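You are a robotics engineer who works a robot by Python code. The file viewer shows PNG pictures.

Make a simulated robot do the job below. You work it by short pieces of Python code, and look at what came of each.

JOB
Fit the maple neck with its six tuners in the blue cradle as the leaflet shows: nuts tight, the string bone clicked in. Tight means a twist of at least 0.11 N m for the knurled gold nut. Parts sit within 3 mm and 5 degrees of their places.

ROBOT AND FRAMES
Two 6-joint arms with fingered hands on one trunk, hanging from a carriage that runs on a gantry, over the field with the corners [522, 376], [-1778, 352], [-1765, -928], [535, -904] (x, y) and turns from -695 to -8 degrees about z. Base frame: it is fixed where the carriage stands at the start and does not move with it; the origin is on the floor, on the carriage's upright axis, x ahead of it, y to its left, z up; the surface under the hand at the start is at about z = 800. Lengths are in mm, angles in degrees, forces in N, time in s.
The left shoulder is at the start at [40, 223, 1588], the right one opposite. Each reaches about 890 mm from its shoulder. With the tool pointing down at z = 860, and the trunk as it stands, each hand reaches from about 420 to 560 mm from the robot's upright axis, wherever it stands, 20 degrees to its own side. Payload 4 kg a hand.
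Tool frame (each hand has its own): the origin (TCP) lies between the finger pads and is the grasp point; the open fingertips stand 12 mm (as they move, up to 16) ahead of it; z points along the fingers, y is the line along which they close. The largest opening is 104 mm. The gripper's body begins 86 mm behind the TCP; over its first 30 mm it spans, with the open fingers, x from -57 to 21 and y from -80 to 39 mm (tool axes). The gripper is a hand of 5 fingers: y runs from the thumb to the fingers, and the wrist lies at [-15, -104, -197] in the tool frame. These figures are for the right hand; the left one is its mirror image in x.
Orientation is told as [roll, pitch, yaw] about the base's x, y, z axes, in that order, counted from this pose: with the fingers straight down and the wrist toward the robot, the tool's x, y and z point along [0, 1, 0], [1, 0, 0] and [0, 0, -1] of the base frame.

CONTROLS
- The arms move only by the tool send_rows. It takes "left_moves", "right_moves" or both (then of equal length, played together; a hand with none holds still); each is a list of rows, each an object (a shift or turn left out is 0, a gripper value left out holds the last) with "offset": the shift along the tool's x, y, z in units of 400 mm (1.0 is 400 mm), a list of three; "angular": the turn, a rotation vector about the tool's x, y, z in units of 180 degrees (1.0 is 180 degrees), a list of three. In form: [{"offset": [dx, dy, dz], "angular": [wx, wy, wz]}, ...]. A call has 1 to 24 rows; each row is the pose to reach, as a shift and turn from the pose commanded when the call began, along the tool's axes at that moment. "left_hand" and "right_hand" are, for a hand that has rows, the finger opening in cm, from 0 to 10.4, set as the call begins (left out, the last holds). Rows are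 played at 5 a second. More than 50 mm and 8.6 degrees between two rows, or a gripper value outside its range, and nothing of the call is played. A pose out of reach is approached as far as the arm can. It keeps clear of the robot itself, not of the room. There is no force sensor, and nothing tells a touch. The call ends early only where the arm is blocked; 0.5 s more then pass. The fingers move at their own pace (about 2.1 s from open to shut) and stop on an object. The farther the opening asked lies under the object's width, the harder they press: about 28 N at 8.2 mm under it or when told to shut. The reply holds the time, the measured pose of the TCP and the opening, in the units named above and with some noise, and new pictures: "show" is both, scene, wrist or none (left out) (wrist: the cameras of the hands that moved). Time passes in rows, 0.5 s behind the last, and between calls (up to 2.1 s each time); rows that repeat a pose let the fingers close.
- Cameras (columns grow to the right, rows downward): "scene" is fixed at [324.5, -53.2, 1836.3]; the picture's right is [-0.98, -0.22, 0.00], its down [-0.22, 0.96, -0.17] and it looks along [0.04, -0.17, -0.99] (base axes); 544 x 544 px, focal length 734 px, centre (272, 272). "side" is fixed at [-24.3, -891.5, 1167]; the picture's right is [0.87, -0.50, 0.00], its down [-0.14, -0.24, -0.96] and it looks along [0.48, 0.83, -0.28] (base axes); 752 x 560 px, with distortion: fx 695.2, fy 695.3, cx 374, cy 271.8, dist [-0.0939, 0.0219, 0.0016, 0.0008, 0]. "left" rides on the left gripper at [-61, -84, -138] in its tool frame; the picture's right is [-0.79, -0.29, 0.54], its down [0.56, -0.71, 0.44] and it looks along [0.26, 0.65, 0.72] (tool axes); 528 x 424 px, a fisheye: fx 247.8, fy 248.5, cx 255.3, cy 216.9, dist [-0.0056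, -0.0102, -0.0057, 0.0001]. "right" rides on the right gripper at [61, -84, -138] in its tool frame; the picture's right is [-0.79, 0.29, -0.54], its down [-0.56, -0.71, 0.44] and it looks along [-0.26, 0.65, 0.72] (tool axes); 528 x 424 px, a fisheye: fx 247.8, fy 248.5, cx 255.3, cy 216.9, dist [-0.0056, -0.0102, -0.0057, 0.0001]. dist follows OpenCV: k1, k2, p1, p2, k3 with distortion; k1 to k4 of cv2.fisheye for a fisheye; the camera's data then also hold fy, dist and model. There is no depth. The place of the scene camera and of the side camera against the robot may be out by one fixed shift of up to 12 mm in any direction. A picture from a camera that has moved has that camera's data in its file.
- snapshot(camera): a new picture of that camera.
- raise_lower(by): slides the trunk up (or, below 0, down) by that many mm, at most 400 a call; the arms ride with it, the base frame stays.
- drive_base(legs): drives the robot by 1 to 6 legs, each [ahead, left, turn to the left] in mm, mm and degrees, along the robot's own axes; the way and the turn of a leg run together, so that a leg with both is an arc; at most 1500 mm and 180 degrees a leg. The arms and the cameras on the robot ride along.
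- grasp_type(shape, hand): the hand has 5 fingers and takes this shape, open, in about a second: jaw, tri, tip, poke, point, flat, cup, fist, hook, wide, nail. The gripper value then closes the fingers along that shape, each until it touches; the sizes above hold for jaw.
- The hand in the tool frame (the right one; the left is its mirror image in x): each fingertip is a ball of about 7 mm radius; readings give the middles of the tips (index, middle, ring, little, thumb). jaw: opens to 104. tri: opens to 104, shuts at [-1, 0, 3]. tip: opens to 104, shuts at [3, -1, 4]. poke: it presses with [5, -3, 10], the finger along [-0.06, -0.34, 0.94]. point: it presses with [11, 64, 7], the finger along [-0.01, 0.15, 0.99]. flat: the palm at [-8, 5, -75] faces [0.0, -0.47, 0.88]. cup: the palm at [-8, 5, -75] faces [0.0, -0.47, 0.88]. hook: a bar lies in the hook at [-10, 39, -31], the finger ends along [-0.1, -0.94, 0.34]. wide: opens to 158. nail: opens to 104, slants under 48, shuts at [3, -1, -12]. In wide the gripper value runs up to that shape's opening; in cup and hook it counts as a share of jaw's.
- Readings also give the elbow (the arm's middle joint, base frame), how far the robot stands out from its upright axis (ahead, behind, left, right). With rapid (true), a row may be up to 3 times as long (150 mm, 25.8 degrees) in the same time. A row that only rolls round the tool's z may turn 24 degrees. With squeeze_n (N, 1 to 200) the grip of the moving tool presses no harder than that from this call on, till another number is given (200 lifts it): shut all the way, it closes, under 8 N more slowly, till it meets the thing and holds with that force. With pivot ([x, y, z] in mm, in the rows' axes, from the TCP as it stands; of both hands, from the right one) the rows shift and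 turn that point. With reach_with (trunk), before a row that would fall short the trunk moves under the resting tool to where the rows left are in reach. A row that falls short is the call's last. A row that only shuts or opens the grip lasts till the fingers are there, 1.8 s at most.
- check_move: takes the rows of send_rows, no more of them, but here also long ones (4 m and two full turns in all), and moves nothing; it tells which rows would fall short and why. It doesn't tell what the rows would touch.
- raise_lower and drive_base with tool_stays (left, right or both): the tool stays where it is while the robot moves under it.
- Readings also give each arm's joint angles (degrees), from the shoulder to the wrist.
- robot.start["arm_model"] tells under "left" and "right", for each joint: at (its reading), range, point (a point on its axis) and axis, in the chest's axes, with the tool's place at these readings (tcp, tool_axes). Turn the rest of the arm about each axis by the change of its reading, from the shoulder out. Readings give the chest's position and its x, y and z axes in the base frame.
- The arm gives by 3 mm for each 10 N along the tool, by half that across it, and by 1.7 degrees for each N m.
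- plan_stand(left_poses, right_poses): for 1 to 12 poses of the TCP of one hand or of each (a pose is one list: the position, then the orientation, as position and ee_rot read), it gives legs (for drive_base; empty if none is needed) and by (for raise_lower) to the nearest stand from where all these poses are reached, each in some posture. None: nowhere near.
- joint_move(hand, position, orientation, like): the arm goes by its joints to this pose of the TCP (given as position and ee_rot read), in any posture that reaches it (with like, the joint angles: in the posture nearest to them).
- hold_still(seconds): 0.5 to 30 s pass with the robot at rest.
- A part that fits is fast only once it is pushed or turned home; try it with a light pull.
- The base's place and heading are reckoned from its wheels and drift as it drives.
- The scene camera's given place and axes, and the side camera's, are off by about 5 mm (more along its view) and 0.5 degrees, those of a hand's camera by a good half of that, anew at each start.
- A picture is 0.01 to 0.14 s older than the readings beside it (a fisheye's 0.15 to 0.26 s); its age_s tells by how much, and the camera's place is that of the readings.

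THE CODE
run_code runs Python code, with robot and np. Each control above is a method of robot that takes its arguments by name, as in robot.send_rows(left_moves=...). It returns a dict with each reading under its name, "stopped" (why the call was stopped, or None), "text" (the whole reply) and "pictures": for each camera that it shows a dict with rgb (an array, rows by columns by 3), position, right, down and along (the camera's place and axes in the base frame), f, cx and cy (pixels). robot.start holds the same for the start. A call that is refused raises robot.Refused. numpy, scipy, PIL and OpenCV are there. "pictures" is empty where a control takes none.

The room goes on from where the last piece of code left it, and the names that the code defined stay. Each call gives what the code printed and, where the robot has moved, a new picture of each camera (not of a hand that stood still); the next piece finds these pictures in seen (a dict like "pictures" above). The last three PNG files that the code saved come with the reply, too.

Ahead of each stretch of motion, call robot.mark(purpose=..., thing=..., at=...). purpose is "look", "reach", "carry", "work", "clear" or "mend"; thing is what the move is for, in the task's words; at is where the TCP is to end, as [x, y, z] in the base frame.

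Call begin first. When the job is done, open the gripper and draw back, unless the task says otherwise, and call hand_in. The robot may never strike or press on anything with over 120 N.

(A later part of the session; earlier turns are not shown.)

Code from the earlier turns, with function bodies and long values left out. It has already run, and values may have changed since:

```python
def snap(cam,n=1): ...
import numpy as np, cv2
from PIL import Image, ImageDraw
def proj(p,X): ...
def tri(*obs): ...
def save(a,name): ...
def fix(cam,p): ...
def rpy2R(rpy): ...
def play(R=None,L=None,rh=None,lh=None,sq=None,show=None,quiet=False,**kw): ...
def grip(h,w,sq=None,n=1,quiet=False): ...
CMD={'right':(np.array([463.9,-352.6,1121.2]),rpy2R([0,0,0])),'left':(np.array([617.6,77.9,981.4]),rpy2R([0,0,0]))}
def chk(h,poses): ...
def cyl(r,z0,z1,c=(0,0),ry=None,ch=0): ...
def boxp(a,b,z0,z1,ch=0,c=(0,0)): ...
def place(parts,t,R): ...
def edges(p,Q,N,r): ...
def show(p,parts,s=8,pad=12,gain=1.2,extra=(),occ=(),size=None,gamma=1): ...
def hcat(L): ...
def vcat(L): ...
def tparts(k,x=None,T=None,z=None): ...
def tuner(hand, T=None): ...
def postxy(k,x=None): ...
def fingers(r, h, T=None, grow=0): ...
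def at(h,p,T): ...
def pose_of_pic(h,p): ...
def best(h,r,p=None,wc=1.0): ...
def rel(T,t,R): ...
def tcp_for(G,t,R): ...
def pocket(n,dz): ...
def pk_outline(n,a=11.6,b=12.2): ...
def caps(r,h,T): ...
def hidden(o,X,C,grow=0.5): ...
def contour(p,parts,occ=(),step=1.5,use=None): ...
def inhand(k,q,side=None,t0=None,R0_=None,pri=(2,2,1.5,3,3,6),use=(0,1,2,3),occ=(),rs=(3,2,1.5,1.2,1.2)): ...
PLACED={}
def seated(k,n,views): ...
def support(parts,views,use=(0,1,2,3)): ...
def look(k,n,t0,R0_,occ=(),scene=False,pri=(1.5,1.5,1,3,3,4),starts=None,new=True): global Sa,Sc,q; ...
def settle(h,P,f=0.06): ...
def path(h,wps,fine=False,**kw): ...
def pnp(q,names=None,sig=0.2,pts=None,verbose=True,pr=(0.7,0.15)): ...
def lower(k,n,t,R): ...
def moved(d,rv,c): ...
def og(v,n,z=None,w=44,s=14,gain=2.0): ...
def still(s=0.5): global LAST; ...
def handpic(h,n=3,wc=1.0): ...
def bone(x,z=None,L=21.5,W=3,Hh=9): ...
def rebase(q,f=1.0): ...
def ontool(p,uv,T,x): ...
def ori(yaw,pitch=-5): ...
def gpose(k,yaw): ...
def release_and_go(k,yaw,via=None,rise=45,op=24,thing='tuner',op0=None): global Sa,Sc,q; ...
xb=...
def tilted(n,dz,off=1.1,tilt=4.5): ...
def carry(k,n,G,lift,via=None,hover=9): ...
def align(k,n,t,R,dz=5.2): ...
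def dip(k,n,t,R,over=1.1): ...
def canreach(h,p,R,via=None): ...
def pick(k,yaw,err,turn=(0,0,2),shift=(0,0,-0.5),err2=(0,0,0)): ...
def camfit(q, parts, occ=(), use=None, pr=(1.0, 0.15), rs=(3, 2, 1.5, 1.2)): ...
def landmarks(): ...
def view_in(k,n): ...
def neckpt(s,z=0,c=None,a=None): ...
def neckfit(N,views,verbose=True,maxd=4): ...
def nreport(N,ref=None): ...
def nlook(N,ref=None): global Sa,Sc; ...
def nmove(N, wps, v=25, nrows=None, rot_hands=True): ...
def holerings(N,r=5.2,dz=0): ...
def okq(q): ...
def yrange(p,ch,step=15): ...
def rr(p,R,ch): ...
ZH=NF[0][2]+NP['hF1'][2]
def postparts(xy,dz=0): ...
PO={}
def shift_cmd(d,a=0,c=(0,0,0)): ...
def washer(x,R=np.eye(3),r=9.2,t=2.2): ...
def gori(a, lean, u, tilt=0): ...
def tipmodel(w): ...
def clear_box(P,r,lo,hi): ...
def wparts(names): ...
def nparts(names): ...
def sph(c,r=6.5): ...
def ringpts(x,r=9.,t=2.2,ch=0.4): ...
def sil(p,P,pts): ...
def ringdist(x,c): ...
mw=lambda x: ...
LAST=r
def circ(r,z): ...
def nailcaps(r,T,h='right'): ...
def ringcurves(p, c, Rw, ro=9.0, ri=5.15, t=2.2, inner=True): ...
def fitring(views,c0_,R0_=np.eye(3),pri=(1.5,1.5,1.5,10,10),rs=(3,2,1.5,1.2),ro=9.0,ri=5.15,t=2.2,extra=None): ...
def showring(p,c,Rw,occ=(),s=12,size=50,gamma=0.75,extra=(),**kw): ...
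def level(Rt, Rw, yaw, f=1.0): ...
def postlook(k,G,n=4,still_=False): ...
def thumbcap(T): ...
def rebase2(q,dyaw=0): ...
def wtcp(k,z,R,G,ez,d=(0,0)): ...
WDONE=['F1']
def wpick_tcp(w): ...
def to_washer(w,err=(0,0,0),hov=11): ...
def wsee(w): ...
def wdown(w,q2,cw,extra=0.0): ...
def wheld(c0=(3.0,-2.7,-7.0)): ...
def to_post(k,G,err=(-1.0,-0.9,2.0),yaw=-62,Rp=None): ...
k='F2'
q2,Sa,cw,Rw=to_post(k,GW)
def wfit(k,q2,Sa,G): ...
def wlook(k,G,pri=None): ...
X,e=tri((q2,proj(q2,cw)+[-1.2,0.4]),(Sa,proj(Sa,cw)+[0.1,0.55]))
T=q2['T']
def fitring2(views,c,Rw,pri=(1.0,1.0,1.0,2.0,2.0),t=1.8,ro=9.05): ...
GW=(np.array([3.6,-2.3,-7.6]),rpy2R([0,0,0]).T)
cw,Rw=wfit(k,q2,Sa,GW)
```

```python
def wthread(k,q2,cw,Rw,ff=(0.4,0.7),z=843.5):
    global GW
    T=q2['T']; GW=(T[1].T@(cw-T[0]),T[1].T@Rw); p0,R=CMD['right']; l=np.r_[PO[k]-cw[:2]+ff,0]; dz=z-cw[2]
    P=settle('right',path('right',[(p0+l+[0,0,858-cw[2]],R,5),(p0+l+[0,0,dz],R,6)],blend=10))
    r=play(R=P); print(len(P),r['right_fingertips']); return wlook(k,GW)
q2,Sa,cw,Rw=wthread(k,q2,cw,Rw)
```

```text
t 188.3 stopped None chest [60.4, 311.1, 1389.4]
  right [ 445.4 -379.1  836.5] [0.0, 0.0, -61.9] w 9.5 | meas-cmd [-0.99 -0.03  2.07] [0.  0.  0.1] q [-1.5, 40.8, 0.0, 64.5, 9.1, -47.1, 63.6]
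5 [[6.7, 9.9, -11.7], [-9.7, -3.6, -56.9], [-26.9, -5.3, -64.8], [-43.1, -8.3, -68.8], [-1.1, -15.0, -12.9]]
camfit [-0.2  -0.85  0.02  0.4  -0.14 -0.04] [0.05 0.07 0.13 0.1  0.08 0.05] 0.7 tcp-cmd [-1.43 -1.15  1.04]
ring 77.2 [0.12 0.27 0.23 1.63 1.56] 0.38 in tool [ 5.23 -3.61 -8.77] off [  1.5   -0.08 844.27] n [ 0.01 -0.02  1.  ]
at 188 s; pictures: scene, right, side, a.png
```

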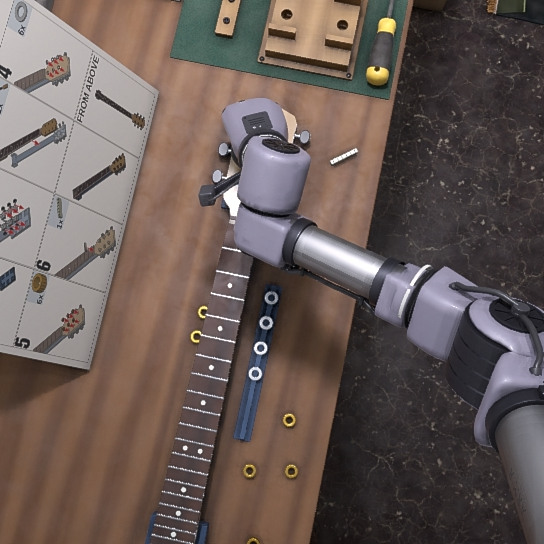

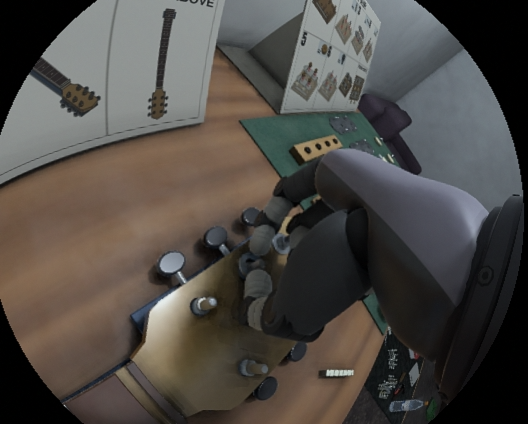

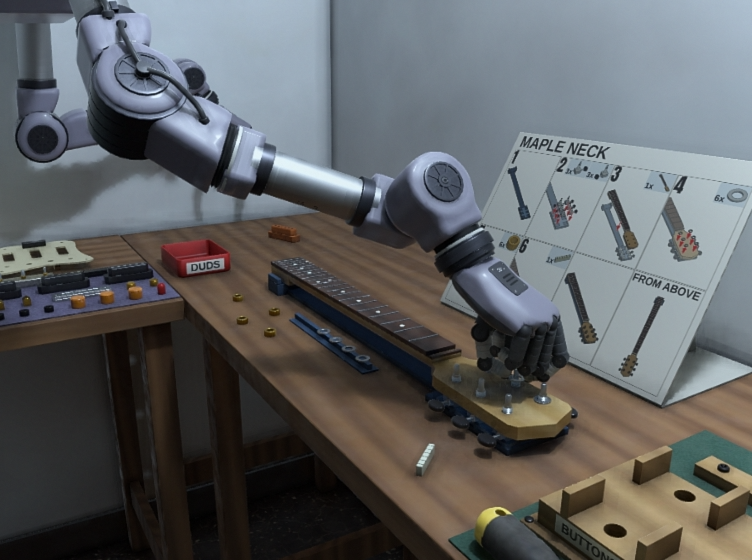

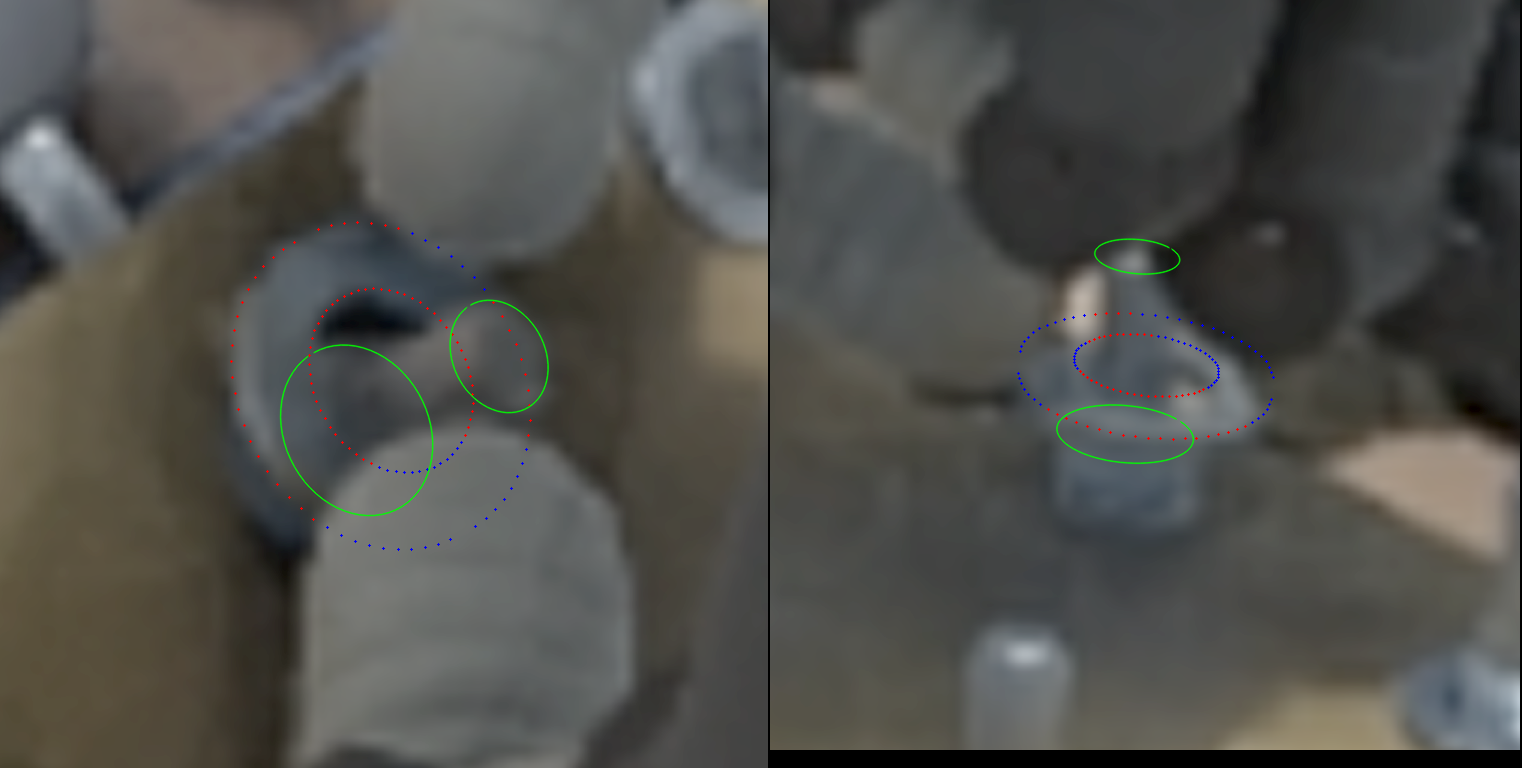

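```python
def wdrop(k,l,dz):
    p0,R=CMD['right']; d=np.r_[l,0]
    r=play(R=[(p0+d+[0,0,-0.6],R),(p0+d+[0,0,dz*0.6],R),(p0+d+[0,0,dz],R)],quiet=True); print(r['right_fingertips'])
    p0,R=CMD['right']
    robot.mark(purpose='clear',thing='washer',at=(p0+[0,0,30]).tolist())
    r=play(R=[(p0,R),(p0,R),(p0+[0,0,3],R),(p0+[0,0,12],R),(p0+[0,0,23],R),(p0+[0,0,30],R)],rh=24); print(r['right_fingertips'])
    Sa=fix('side',snap('side',6)); q=handpic('right',4); cw=np.r_[PO[k],ZH+1.3]
    (cw2,Rw2),x,sd,rms=fitring([(Sa,[('c',np.r_[PO[k],838],np.r_[PO[k],852],3.5)],False)],cw,pri=(0.4,0.4,2,5,5),t=1.8); print('lies',x,sd,rms)
    save(hcat([showring(q,cw,np.eye(3),(),s=12,size=64,gamma=0.65),showring(Sa,cw,np.eye(3),(),s=15,size=50,gamma=0.65)]),'a.png')
wdrop(k,(-1.2,0.4),-4.5)
```

```text
[[6.7, 9.9, -11.7], [-9.7, -3.6, -56.9], [-26.9, -5.3, -64.8], [-43.1, -8.3, -68.8], [1.2, -14.3, -13.2]]
t 191.7 stopped None chest [60.4, 311.1, 1389.4]
  right [ 443.2 -380.4  863.1] [0.0, 0.0, -61.9] w 23.4 | meas-cmd [-1.99 -1.73  3.17] [0.  0.  0.1] q [-5.3, 44.4, 0.0, 71.5, 11.8, -51.0, 66.0]
[[8.6, 18.5, -11.4], [-10.0, -4.5, -47.3], [-26.3, -6.3, -54.8], [-42.3, -10.5, -61.4], [0.4, -20.2, -12.5]]
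lies [ 0.11 -0.08  0.56 -2.96  2.14] [0.32 0.33 0.25 1.46 1.53] 0.18530811801324476
at 192 s; pictures: scene, right, side, a.png
```

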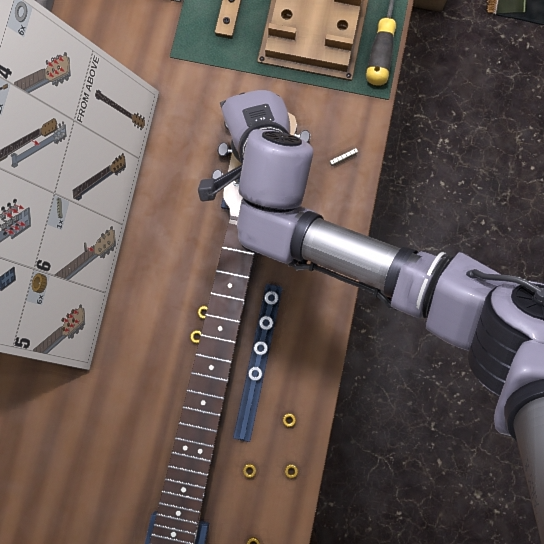

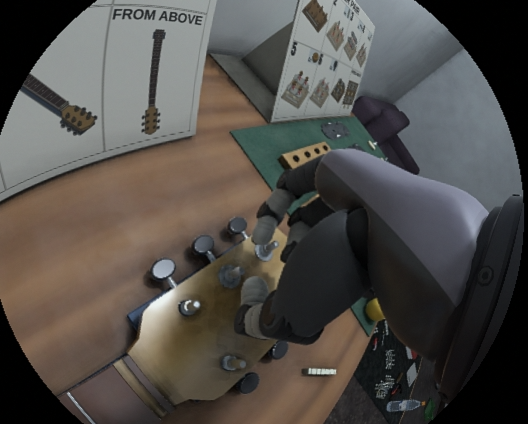

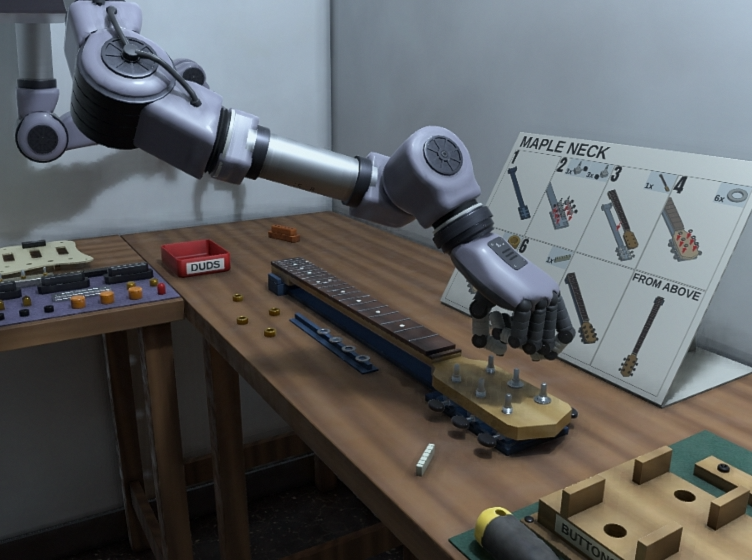

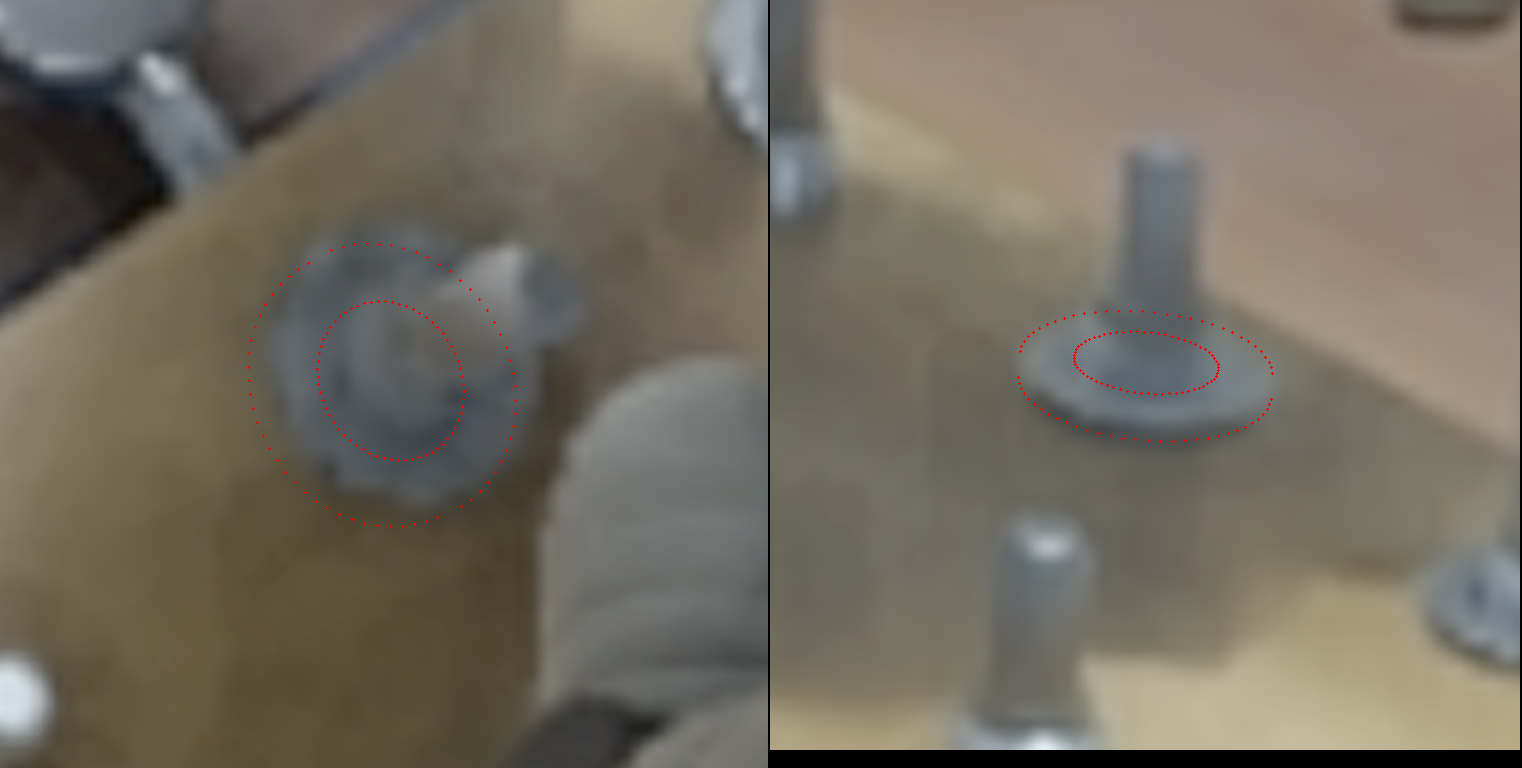

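```python
WDONE.append('F2')
q2,cw=to_washer('w4',err=(-1.8,0.0,0.0))
```

```text
t 194.8 stopped None chest [60.5, 311.2, 1389.4]
  right [358.3 -81.9 816.2] [-0.1, -0.1, -103.1] w 23.4 | meas-cmd [-1.63 -2.97  0.4 ] [-0.07  0.12 -0.1 ] q [-11.7, 2.1, 0.0, 94.4, -34.0, -91.9, 104.9]
13 [[8.6, 18.5, -11.4], [-10.0, -4.5, -47.3], [-26.3, -6.3, -54.8], [-42.3, -10.5, -61.4], [0.4, -20.2, -12.5]]
pnp 4 [-1.63 -0.02 -1.74 -0.12  0.   -0.06] rms 0.07 tcp-cmd [-2.2  -1.79 -1.45]
washer [0.38 0.18] [0.1 0.1] 0.56
tips [ 361.91 -100.65  825.83] [362.73 -61.1  826.77] to go [ 0.4   1.79 -9.55] [  -0.01   -0.24 -103.16]
at 195 s; pictures: scene, right, side, a.png
```

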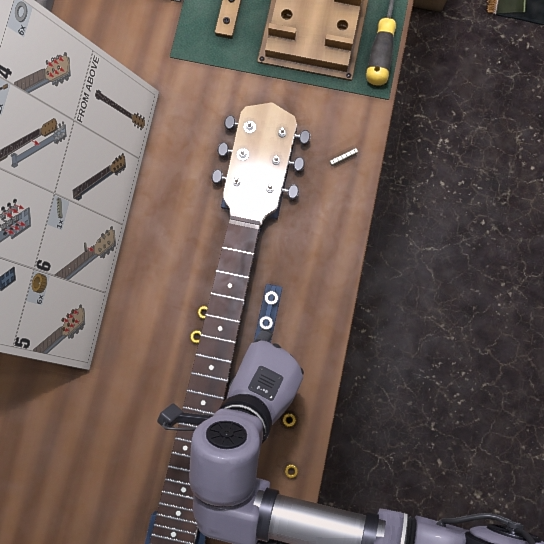

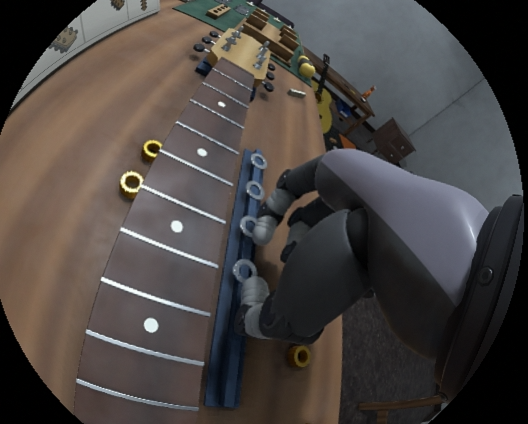

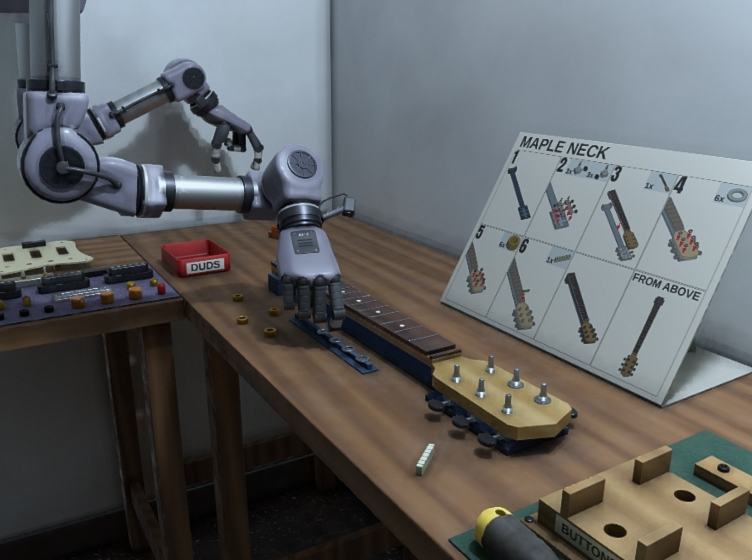

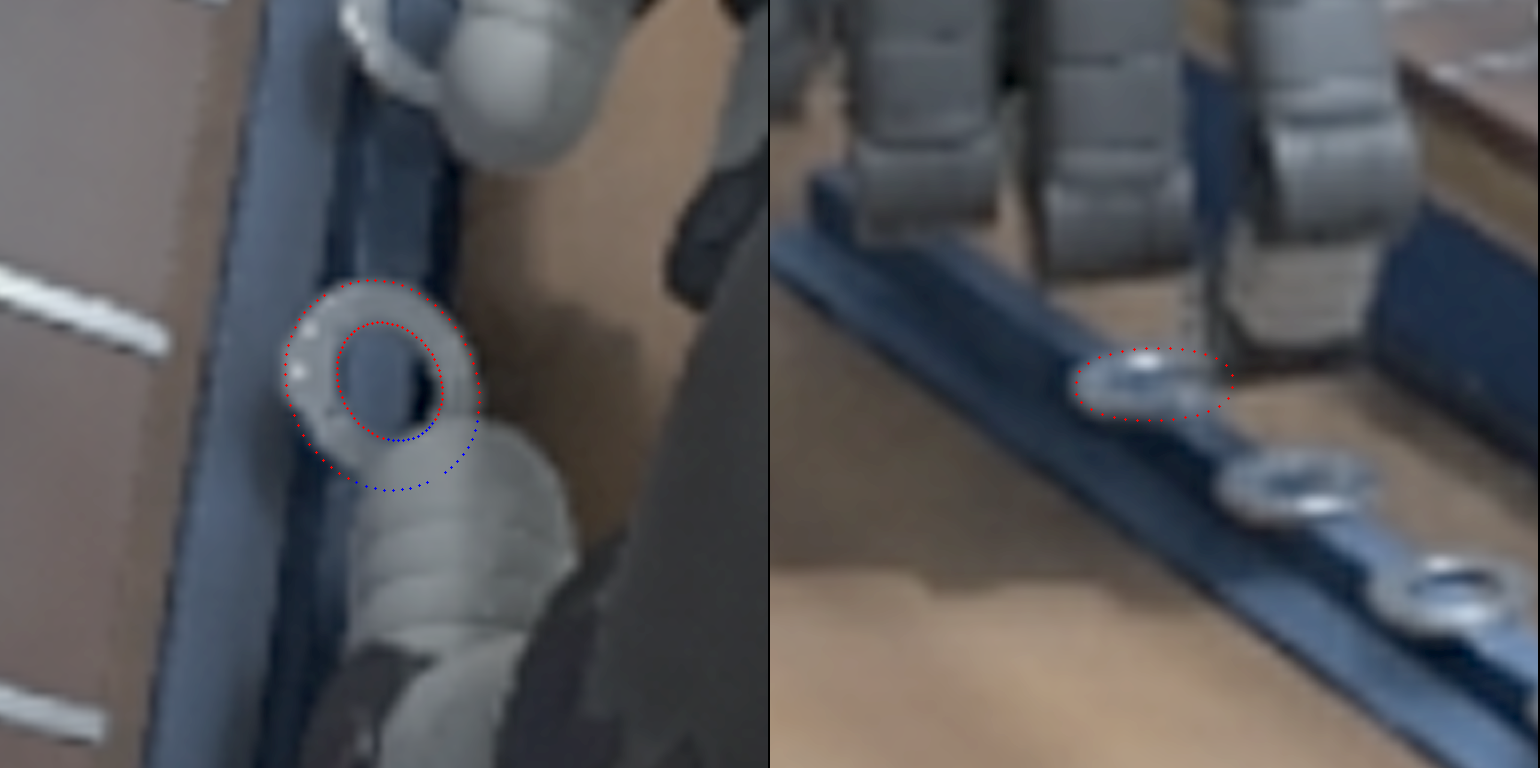

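```python
def wgrab(d):
    p0,R=CMD['right']; d=np.array(d,float); l=d*[1,1,0]
    r=play(R=[(p0+l*0.8+[0,0,d[2]*0.35],R),(p0+l+[0,0,d[2]*0.7],R),(p0+l+[0,0,d[2]*0.93],R),(p0+d,R)]); print(r['right_fingertips'])
    r=grip('right',0,sq=5,n=4); F=np.array(r['right_fingertips']); D=np.linalg.norm(F[0]-F[4]); print(F[[0,4]].tolist(),'tips apart %.1f'%D)
    G,T,Rw=wheld((3.3,-2.0,-7.5)); save(np.array(Image.open('a.png')),'b.png')
    n=(T[1]@G[1])[:,2]
    return G,(25.5<D<30 and np.abs(G[0]-[3.3,-2,-7.5]).max()<2.2 and n[2]>0.97)
GW,ok=wgrab((0.6,0.5,-12.0)); print(ok)
if ok:
    k='F3'; GW=(GW[0]+[0.6,-0.6,-0.3],rpy2R([0,0,0]).T); q2,Sa,cw,Rw=to_post(k,GW,err=(-1.8,-0.5,1.2))
```

```text
t 195.6 stopped None chest [60.5, 311.1, 1389.4]
  right [359.2 -80.8 806.6] [-0.1, -0.1, -103.1] w 23.8 | meas-cmd [-1.33 -2.37  2.8 ] [-0.07  0.12 -0.1 ] q [-11.6, 1.8, 0.0, 92.3, -34.3, -90.4, 106.0]
[[7.6, 18.3, -11.5], [-10.0, -4.5, -47.3], [-26.3, -6.3, -54.8], [-42.3, -10.5, -61.4], [1.2, -20.2, -12.4]]
t 196.9 stopped None chest [60.5, 311.2, 1389.4]
  right [359.3 -81.  806.2] [-0.1, -0.1, -103.1] w 11.5 | meas-cmd [-1.23 -2.57  2.4 ] [-0.07  0.12 -0.1 ] q [-11.6, 1.8, 0.0, 92.2, -34.1, -90.3, 106.0]
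[[7.5, 9.2, -12.1], [-0.4, -15.4, -13.2]] tips apart 25.9
held [ 0.28  0.09  0.19 -2.12  3.65] [0.48 0.47 0.85 2.31 1.76] 0.4 in tool [ 3.55 -2.15 -7.69]
True
t 200.2 stopped None chest [60.5, 311.1, 1389.4]
  right [ 444.  -338.7  851.6] [0.0, 0.0, -62.2] w 10.7 | meas-cmd [-1.29 -2.18  1.29] [ 0.   0.  -0.2] q [-7.1, 40.5, 0.0, 76.7, 6.2, -54.5, 69.9]
14 [[7.5, 9.2, -12.1], [-10.0, -3.7, -56.5], [-27.5, -5.0, -63.9], [-43.0, -7.7, -68.4], [-0.4, -15.4, -13.2]]
camfit [ 0.04  1.72  0.64  0.11  0.08 -0.03] [0.14 0.43 0.68 0.17 0.18 0.12] 0.62 tcp-cmd [-0.56  0.24  1.6 ]
ring 95.0 [0.14 0.16 0.15 0.95 1.29] 0.34 in tool [ 3.48 -2.01 -6.37] off [  1.02  -0.24 858.28] n [0.03 0.01 1.  ]
at 200 s; pictures: scene, right, side, b.png, a.png
```

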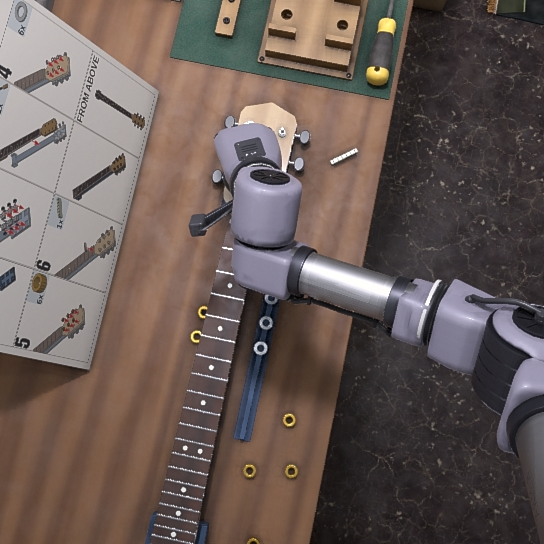

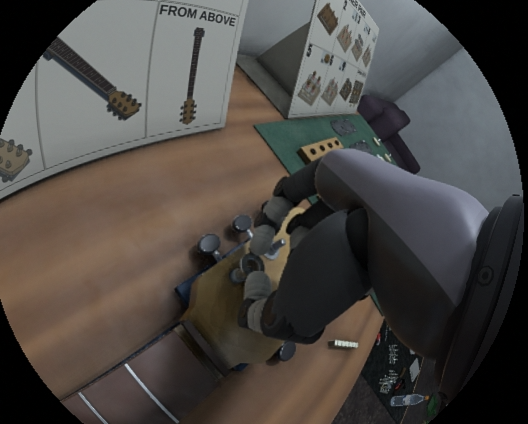

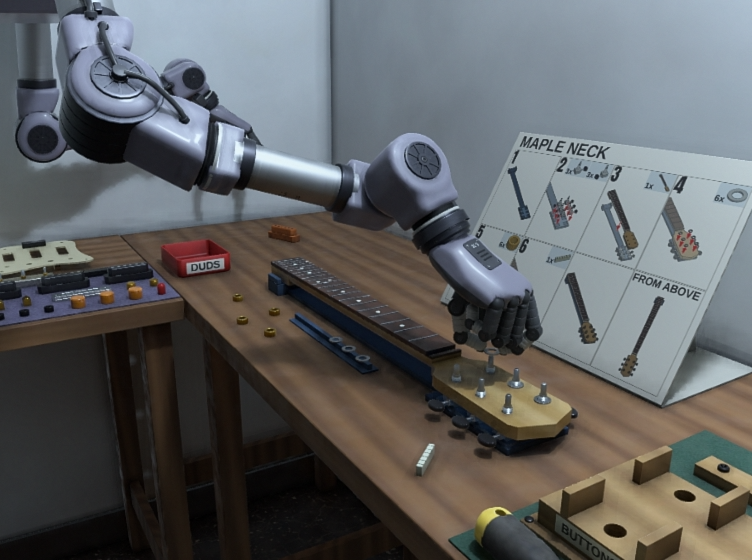

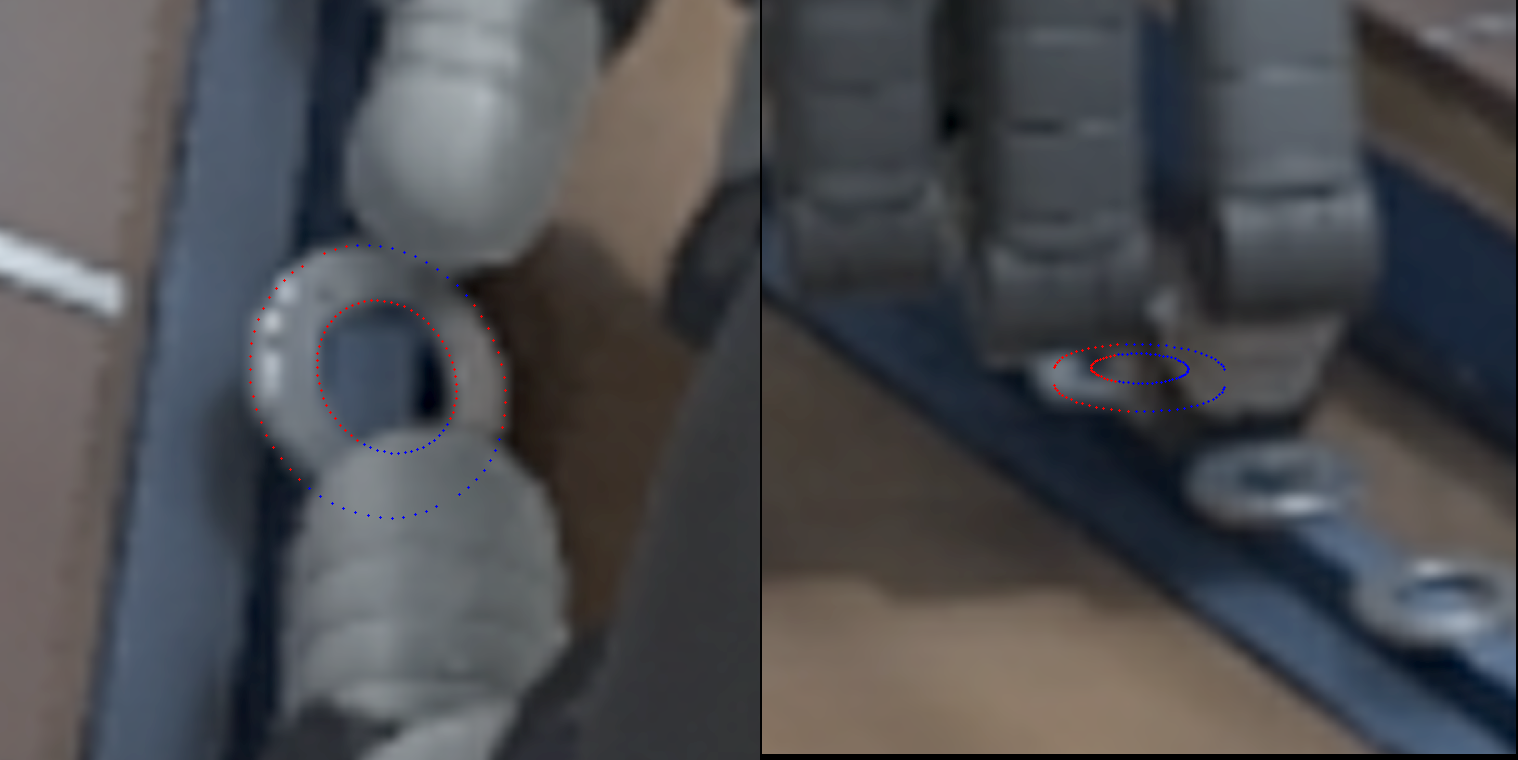

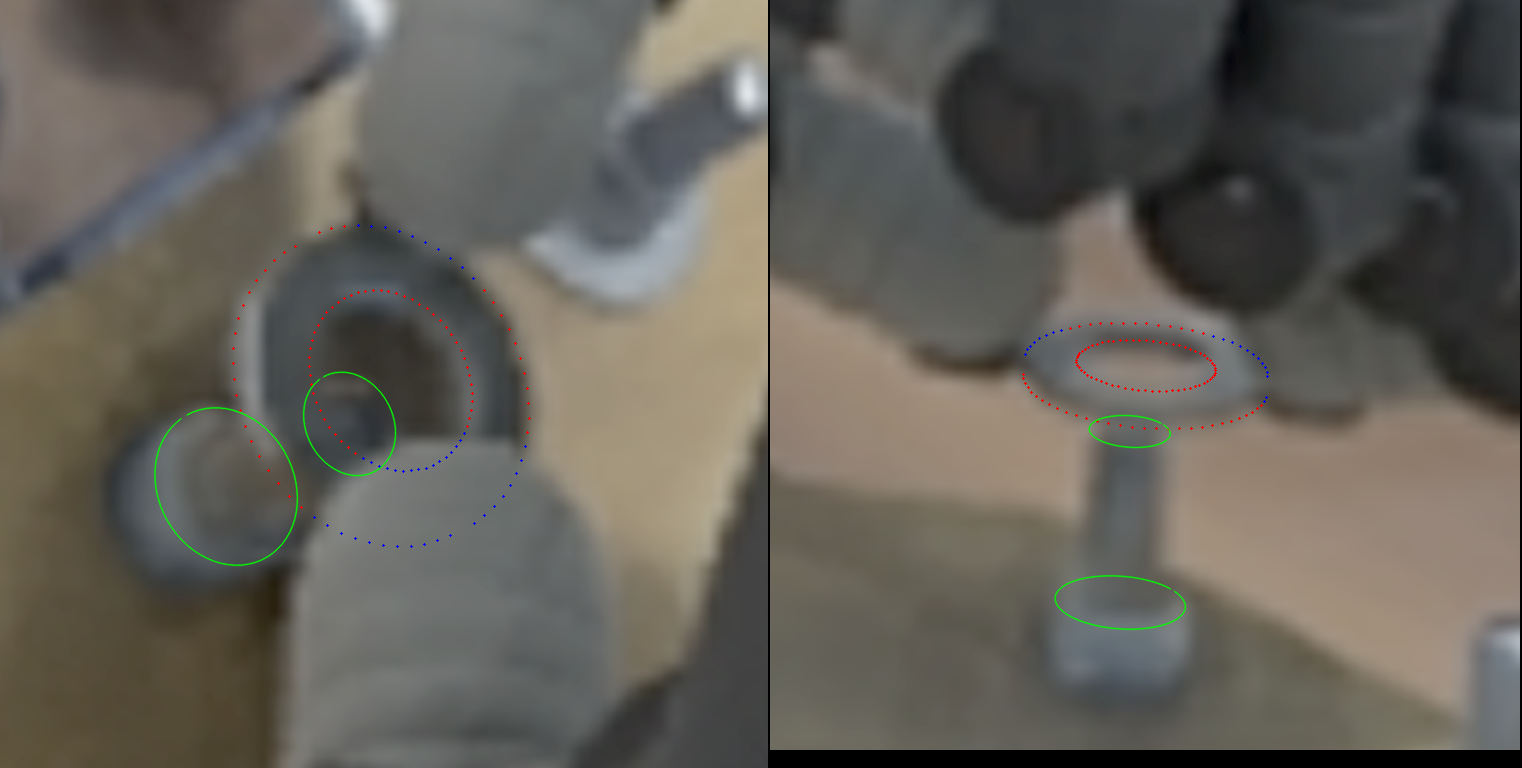

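```python
landmarks0=landmarks if 'landmarks0' not in globals() else landmarks0
NDONE=[]
def landmarks():
    P=[]
    for v in PLACED.values(): P+=v[2:4]
    for k_ in PO:
        if k_ in NDONE: continue
        P.append(cyl(4.95,835.2,840.6,PO[k_],ch=0.6) if k_ not in WDONE else cyl(9.05,835.5,837.5,PO[k_],ch=0.4))
    return P+bone(xb,L=21.2,W=2.85,Hh=10.9)
def wlook(k,G,pri=None,q=None,Sa=None):
    q=q or handpic('right',4); Sa=Sa or fix('side',snap('side',6)); T=q['T']; occ=nailcaps(LAST,T)
    q2=camfit(q,landmarks(),occ+thumbcap(T)+[cyl(10,-1.5,1.5)+T[0]+T[1]@G[0]],pr=(1.5,0.15),rs=(3,2,1.5,1.2))
    save(show(q2,landmarks(),s=3,occ=occ+thumbcap(T),gamma=0.8),'b.png')
    return (q2,Sa)+wfit(k,q2,Sa,G)
q2,Sa,cw,Rw=wlook(k,GW,q=q2,Sa=Sa)
```

```text
camfit [ 0.18 -0.6  -0.65  0.07  0.09  0.01] [0.1  0.34 0.52 0.13 0.14 0.1 ] 0.69 tcp-cmd [-0.38 -0.36  0.94]
ring 89.1 [0.15 0.17 0.17 0.97 1.36] 0.35 in tool [ 3.79 -2.52 -7.12] off [  1.24  -0.26 858.38] n [0.01 0.01 1.  ]
at 200 s; pictures: b.png, a.png
```

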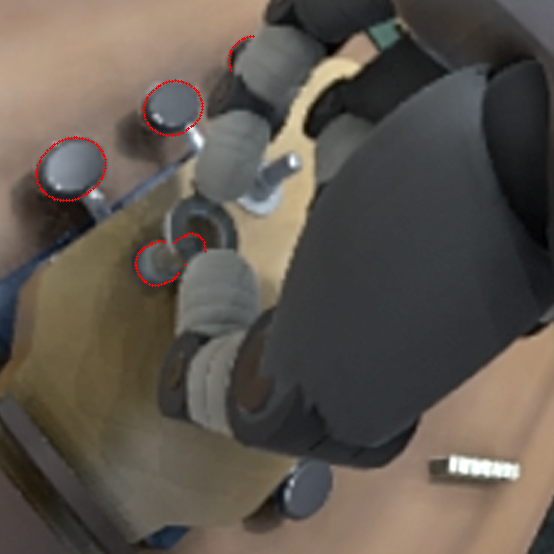

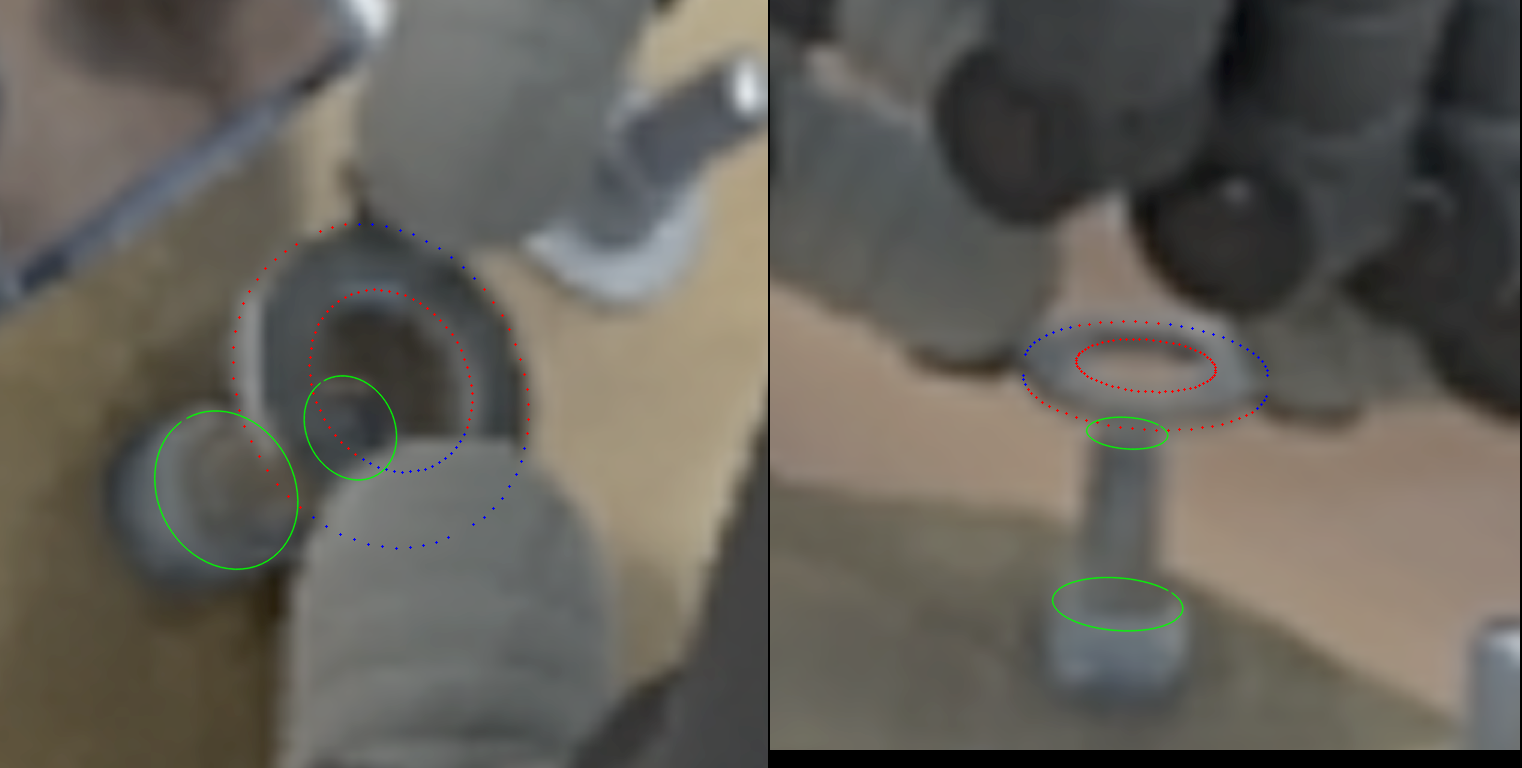

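```python
q2,Sa,cw,Rw=wthread(k,q2,cw,Rw,ff=(-0.2,0.5))
```

```text
t 201.5 stopped None chest [60.5, 311.1, 1389.4]
  right [ 442.6 -336.1  838.5] [0.0, -0.1, -62.2] w 10.7 | meas-cmd [-1.24 -0.34  3.07] [-0.09 -0.05 -0.2 ] q [-6.5, 38.9, 0.0, 74.2, 4.5, -52.4, 69.8]
5 [[7.5, 9.2, -12.1], [-10.0, -3.7, -56.5], [-27.5, -5.0, -63.9], [-43.0, -7.7, -68.4], [-0.4, -15.4, -13.2]]
camfit [-1.02  1.81  0.36  0.05 -0.01  0.02] [0.14 0.45 0.62 0.14 0.15 0.11] 0.55 tcp-cmd [-2.2   1.75  2.04]
ring 83.6 [0.12 0.27 0.21 1.66 1.49] 0.29 in tool [ 3.84 -2.41 -7.11] off [ -1.95   2.56 844.58] n [ 0.02 -0.    1.  ]
at 202 s; pictures: scene, right, side, b.png, a.png
```

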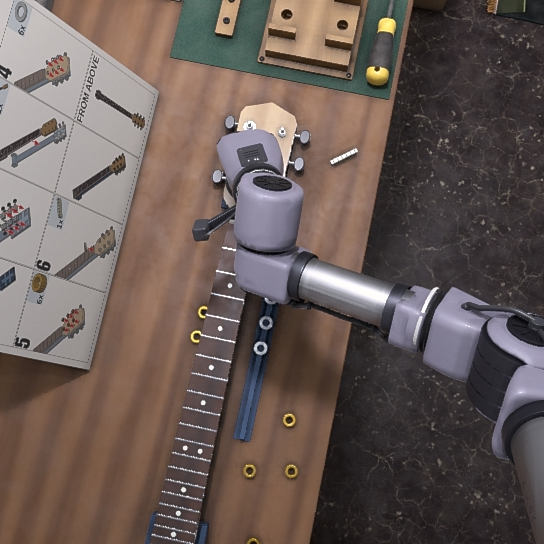

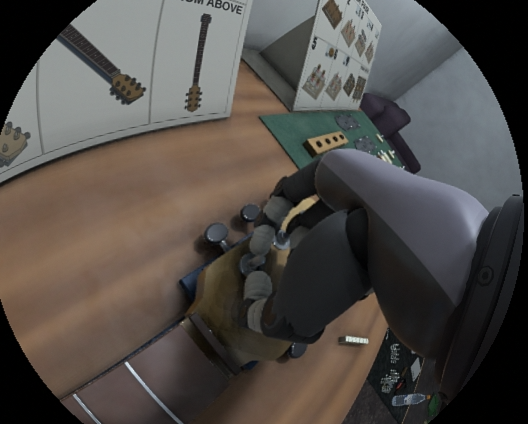

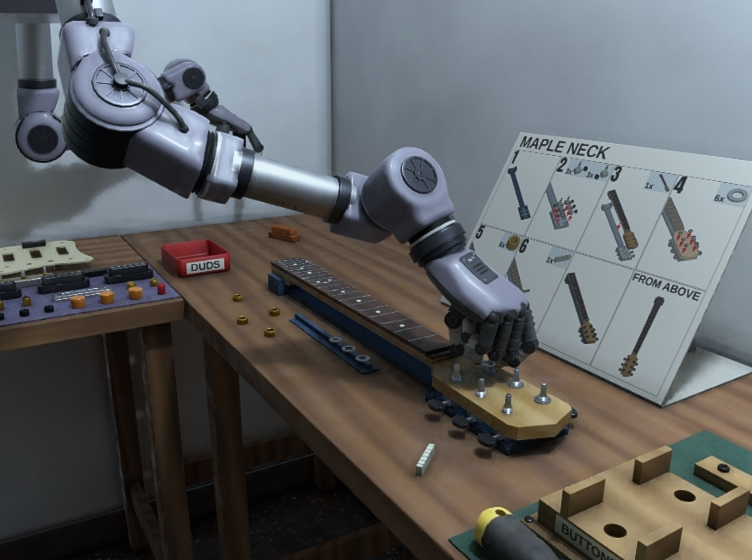

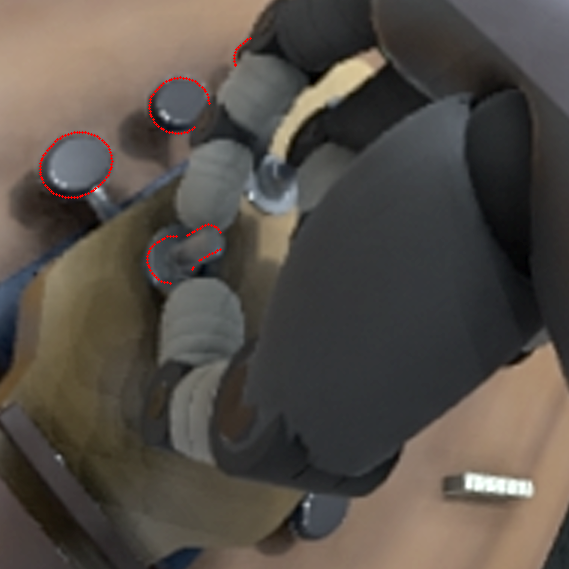

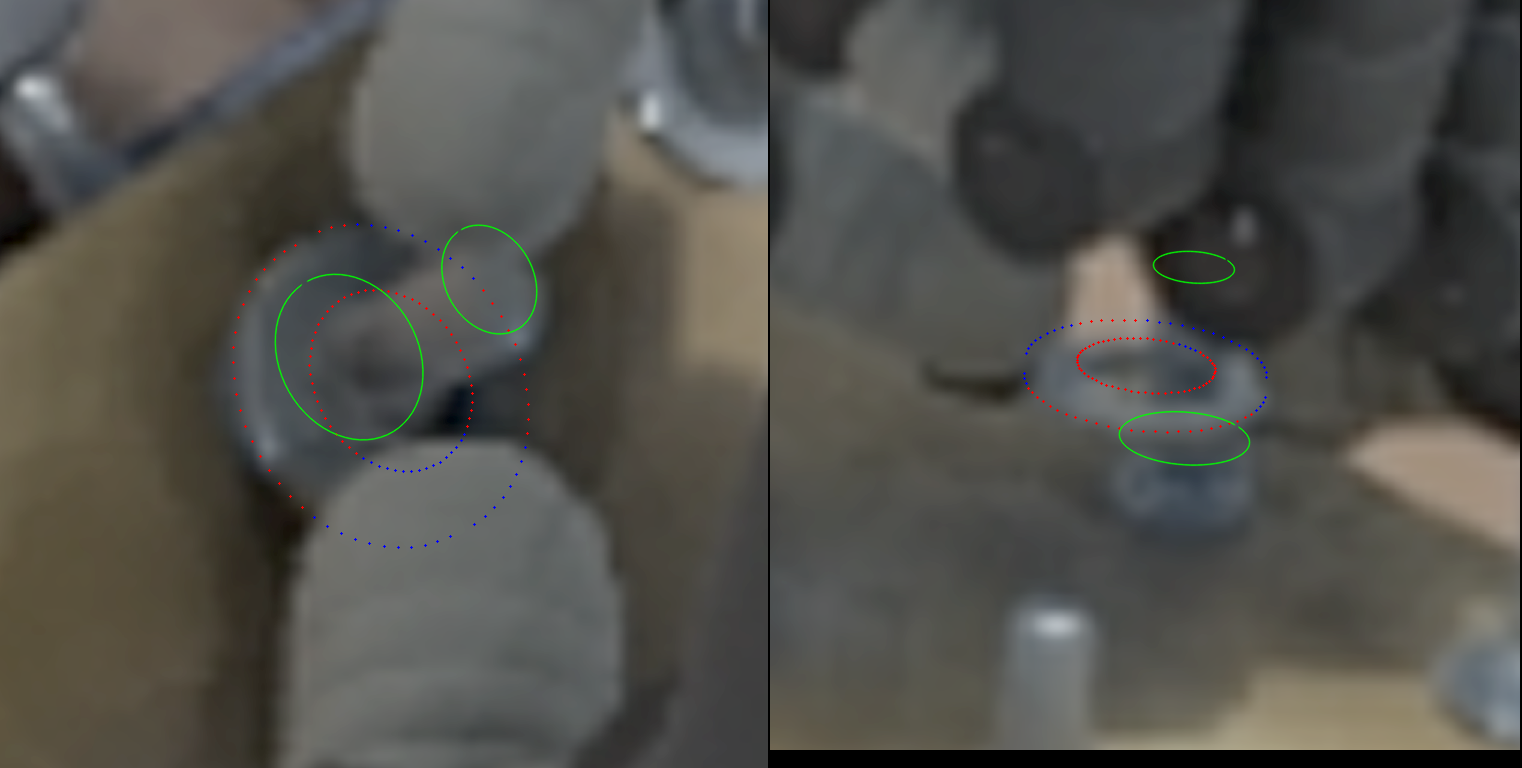

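```python
p0,R=CMD['right']; d=np.array([1.3,-1.4,0])
r=play(R=[(p0+d+[0,0,-0.6],R),(p0+d+[0,0,-2.5],R),(p0+d+[0,0,-4.2],R)]); print(r['right_fingertips'])
q2,Sa,cw,Rw=wlook(k,GW)
```

```text
t 202.4 stopped None chest [60.5, 311.2, 1389.4]
  right [ 442.2 -337.8  833.6] [0.0, -0.1, -62.2] w 10.7 | meas-cmd [-2.94 -0.64  2.37] [-0.09 -0.05 -0.2 ] q [-5.5, 38.3, 0.0, 72.6, 4.2, -51.7, 69.2]
[[7.5, 9.2, -12.1], [-10.0, -3.7, -56.5], [-27.5, -5.0, -63.9], [-43.0, -7.7, -68.4], [-0.4, -15.4, -13.2]]
camfit [-0.59  1.55  1.06 -0.01 -0.01 -0.19] [0.14 0.47 0.64 0.14 0.15 0.11] 0.64 tcp-cmd [-1.68  1.45  3.05]
ring 82.4 [0.13 0.21 0.18 1.39 1.51] 0.34 in tool [ 3.48 -1.92 -6.65] off [ -0.21   0.26 840.93] n [0.02 0.03 1.  ]
at 202 s; pictures: scene, right, side, b.png, a.png
```

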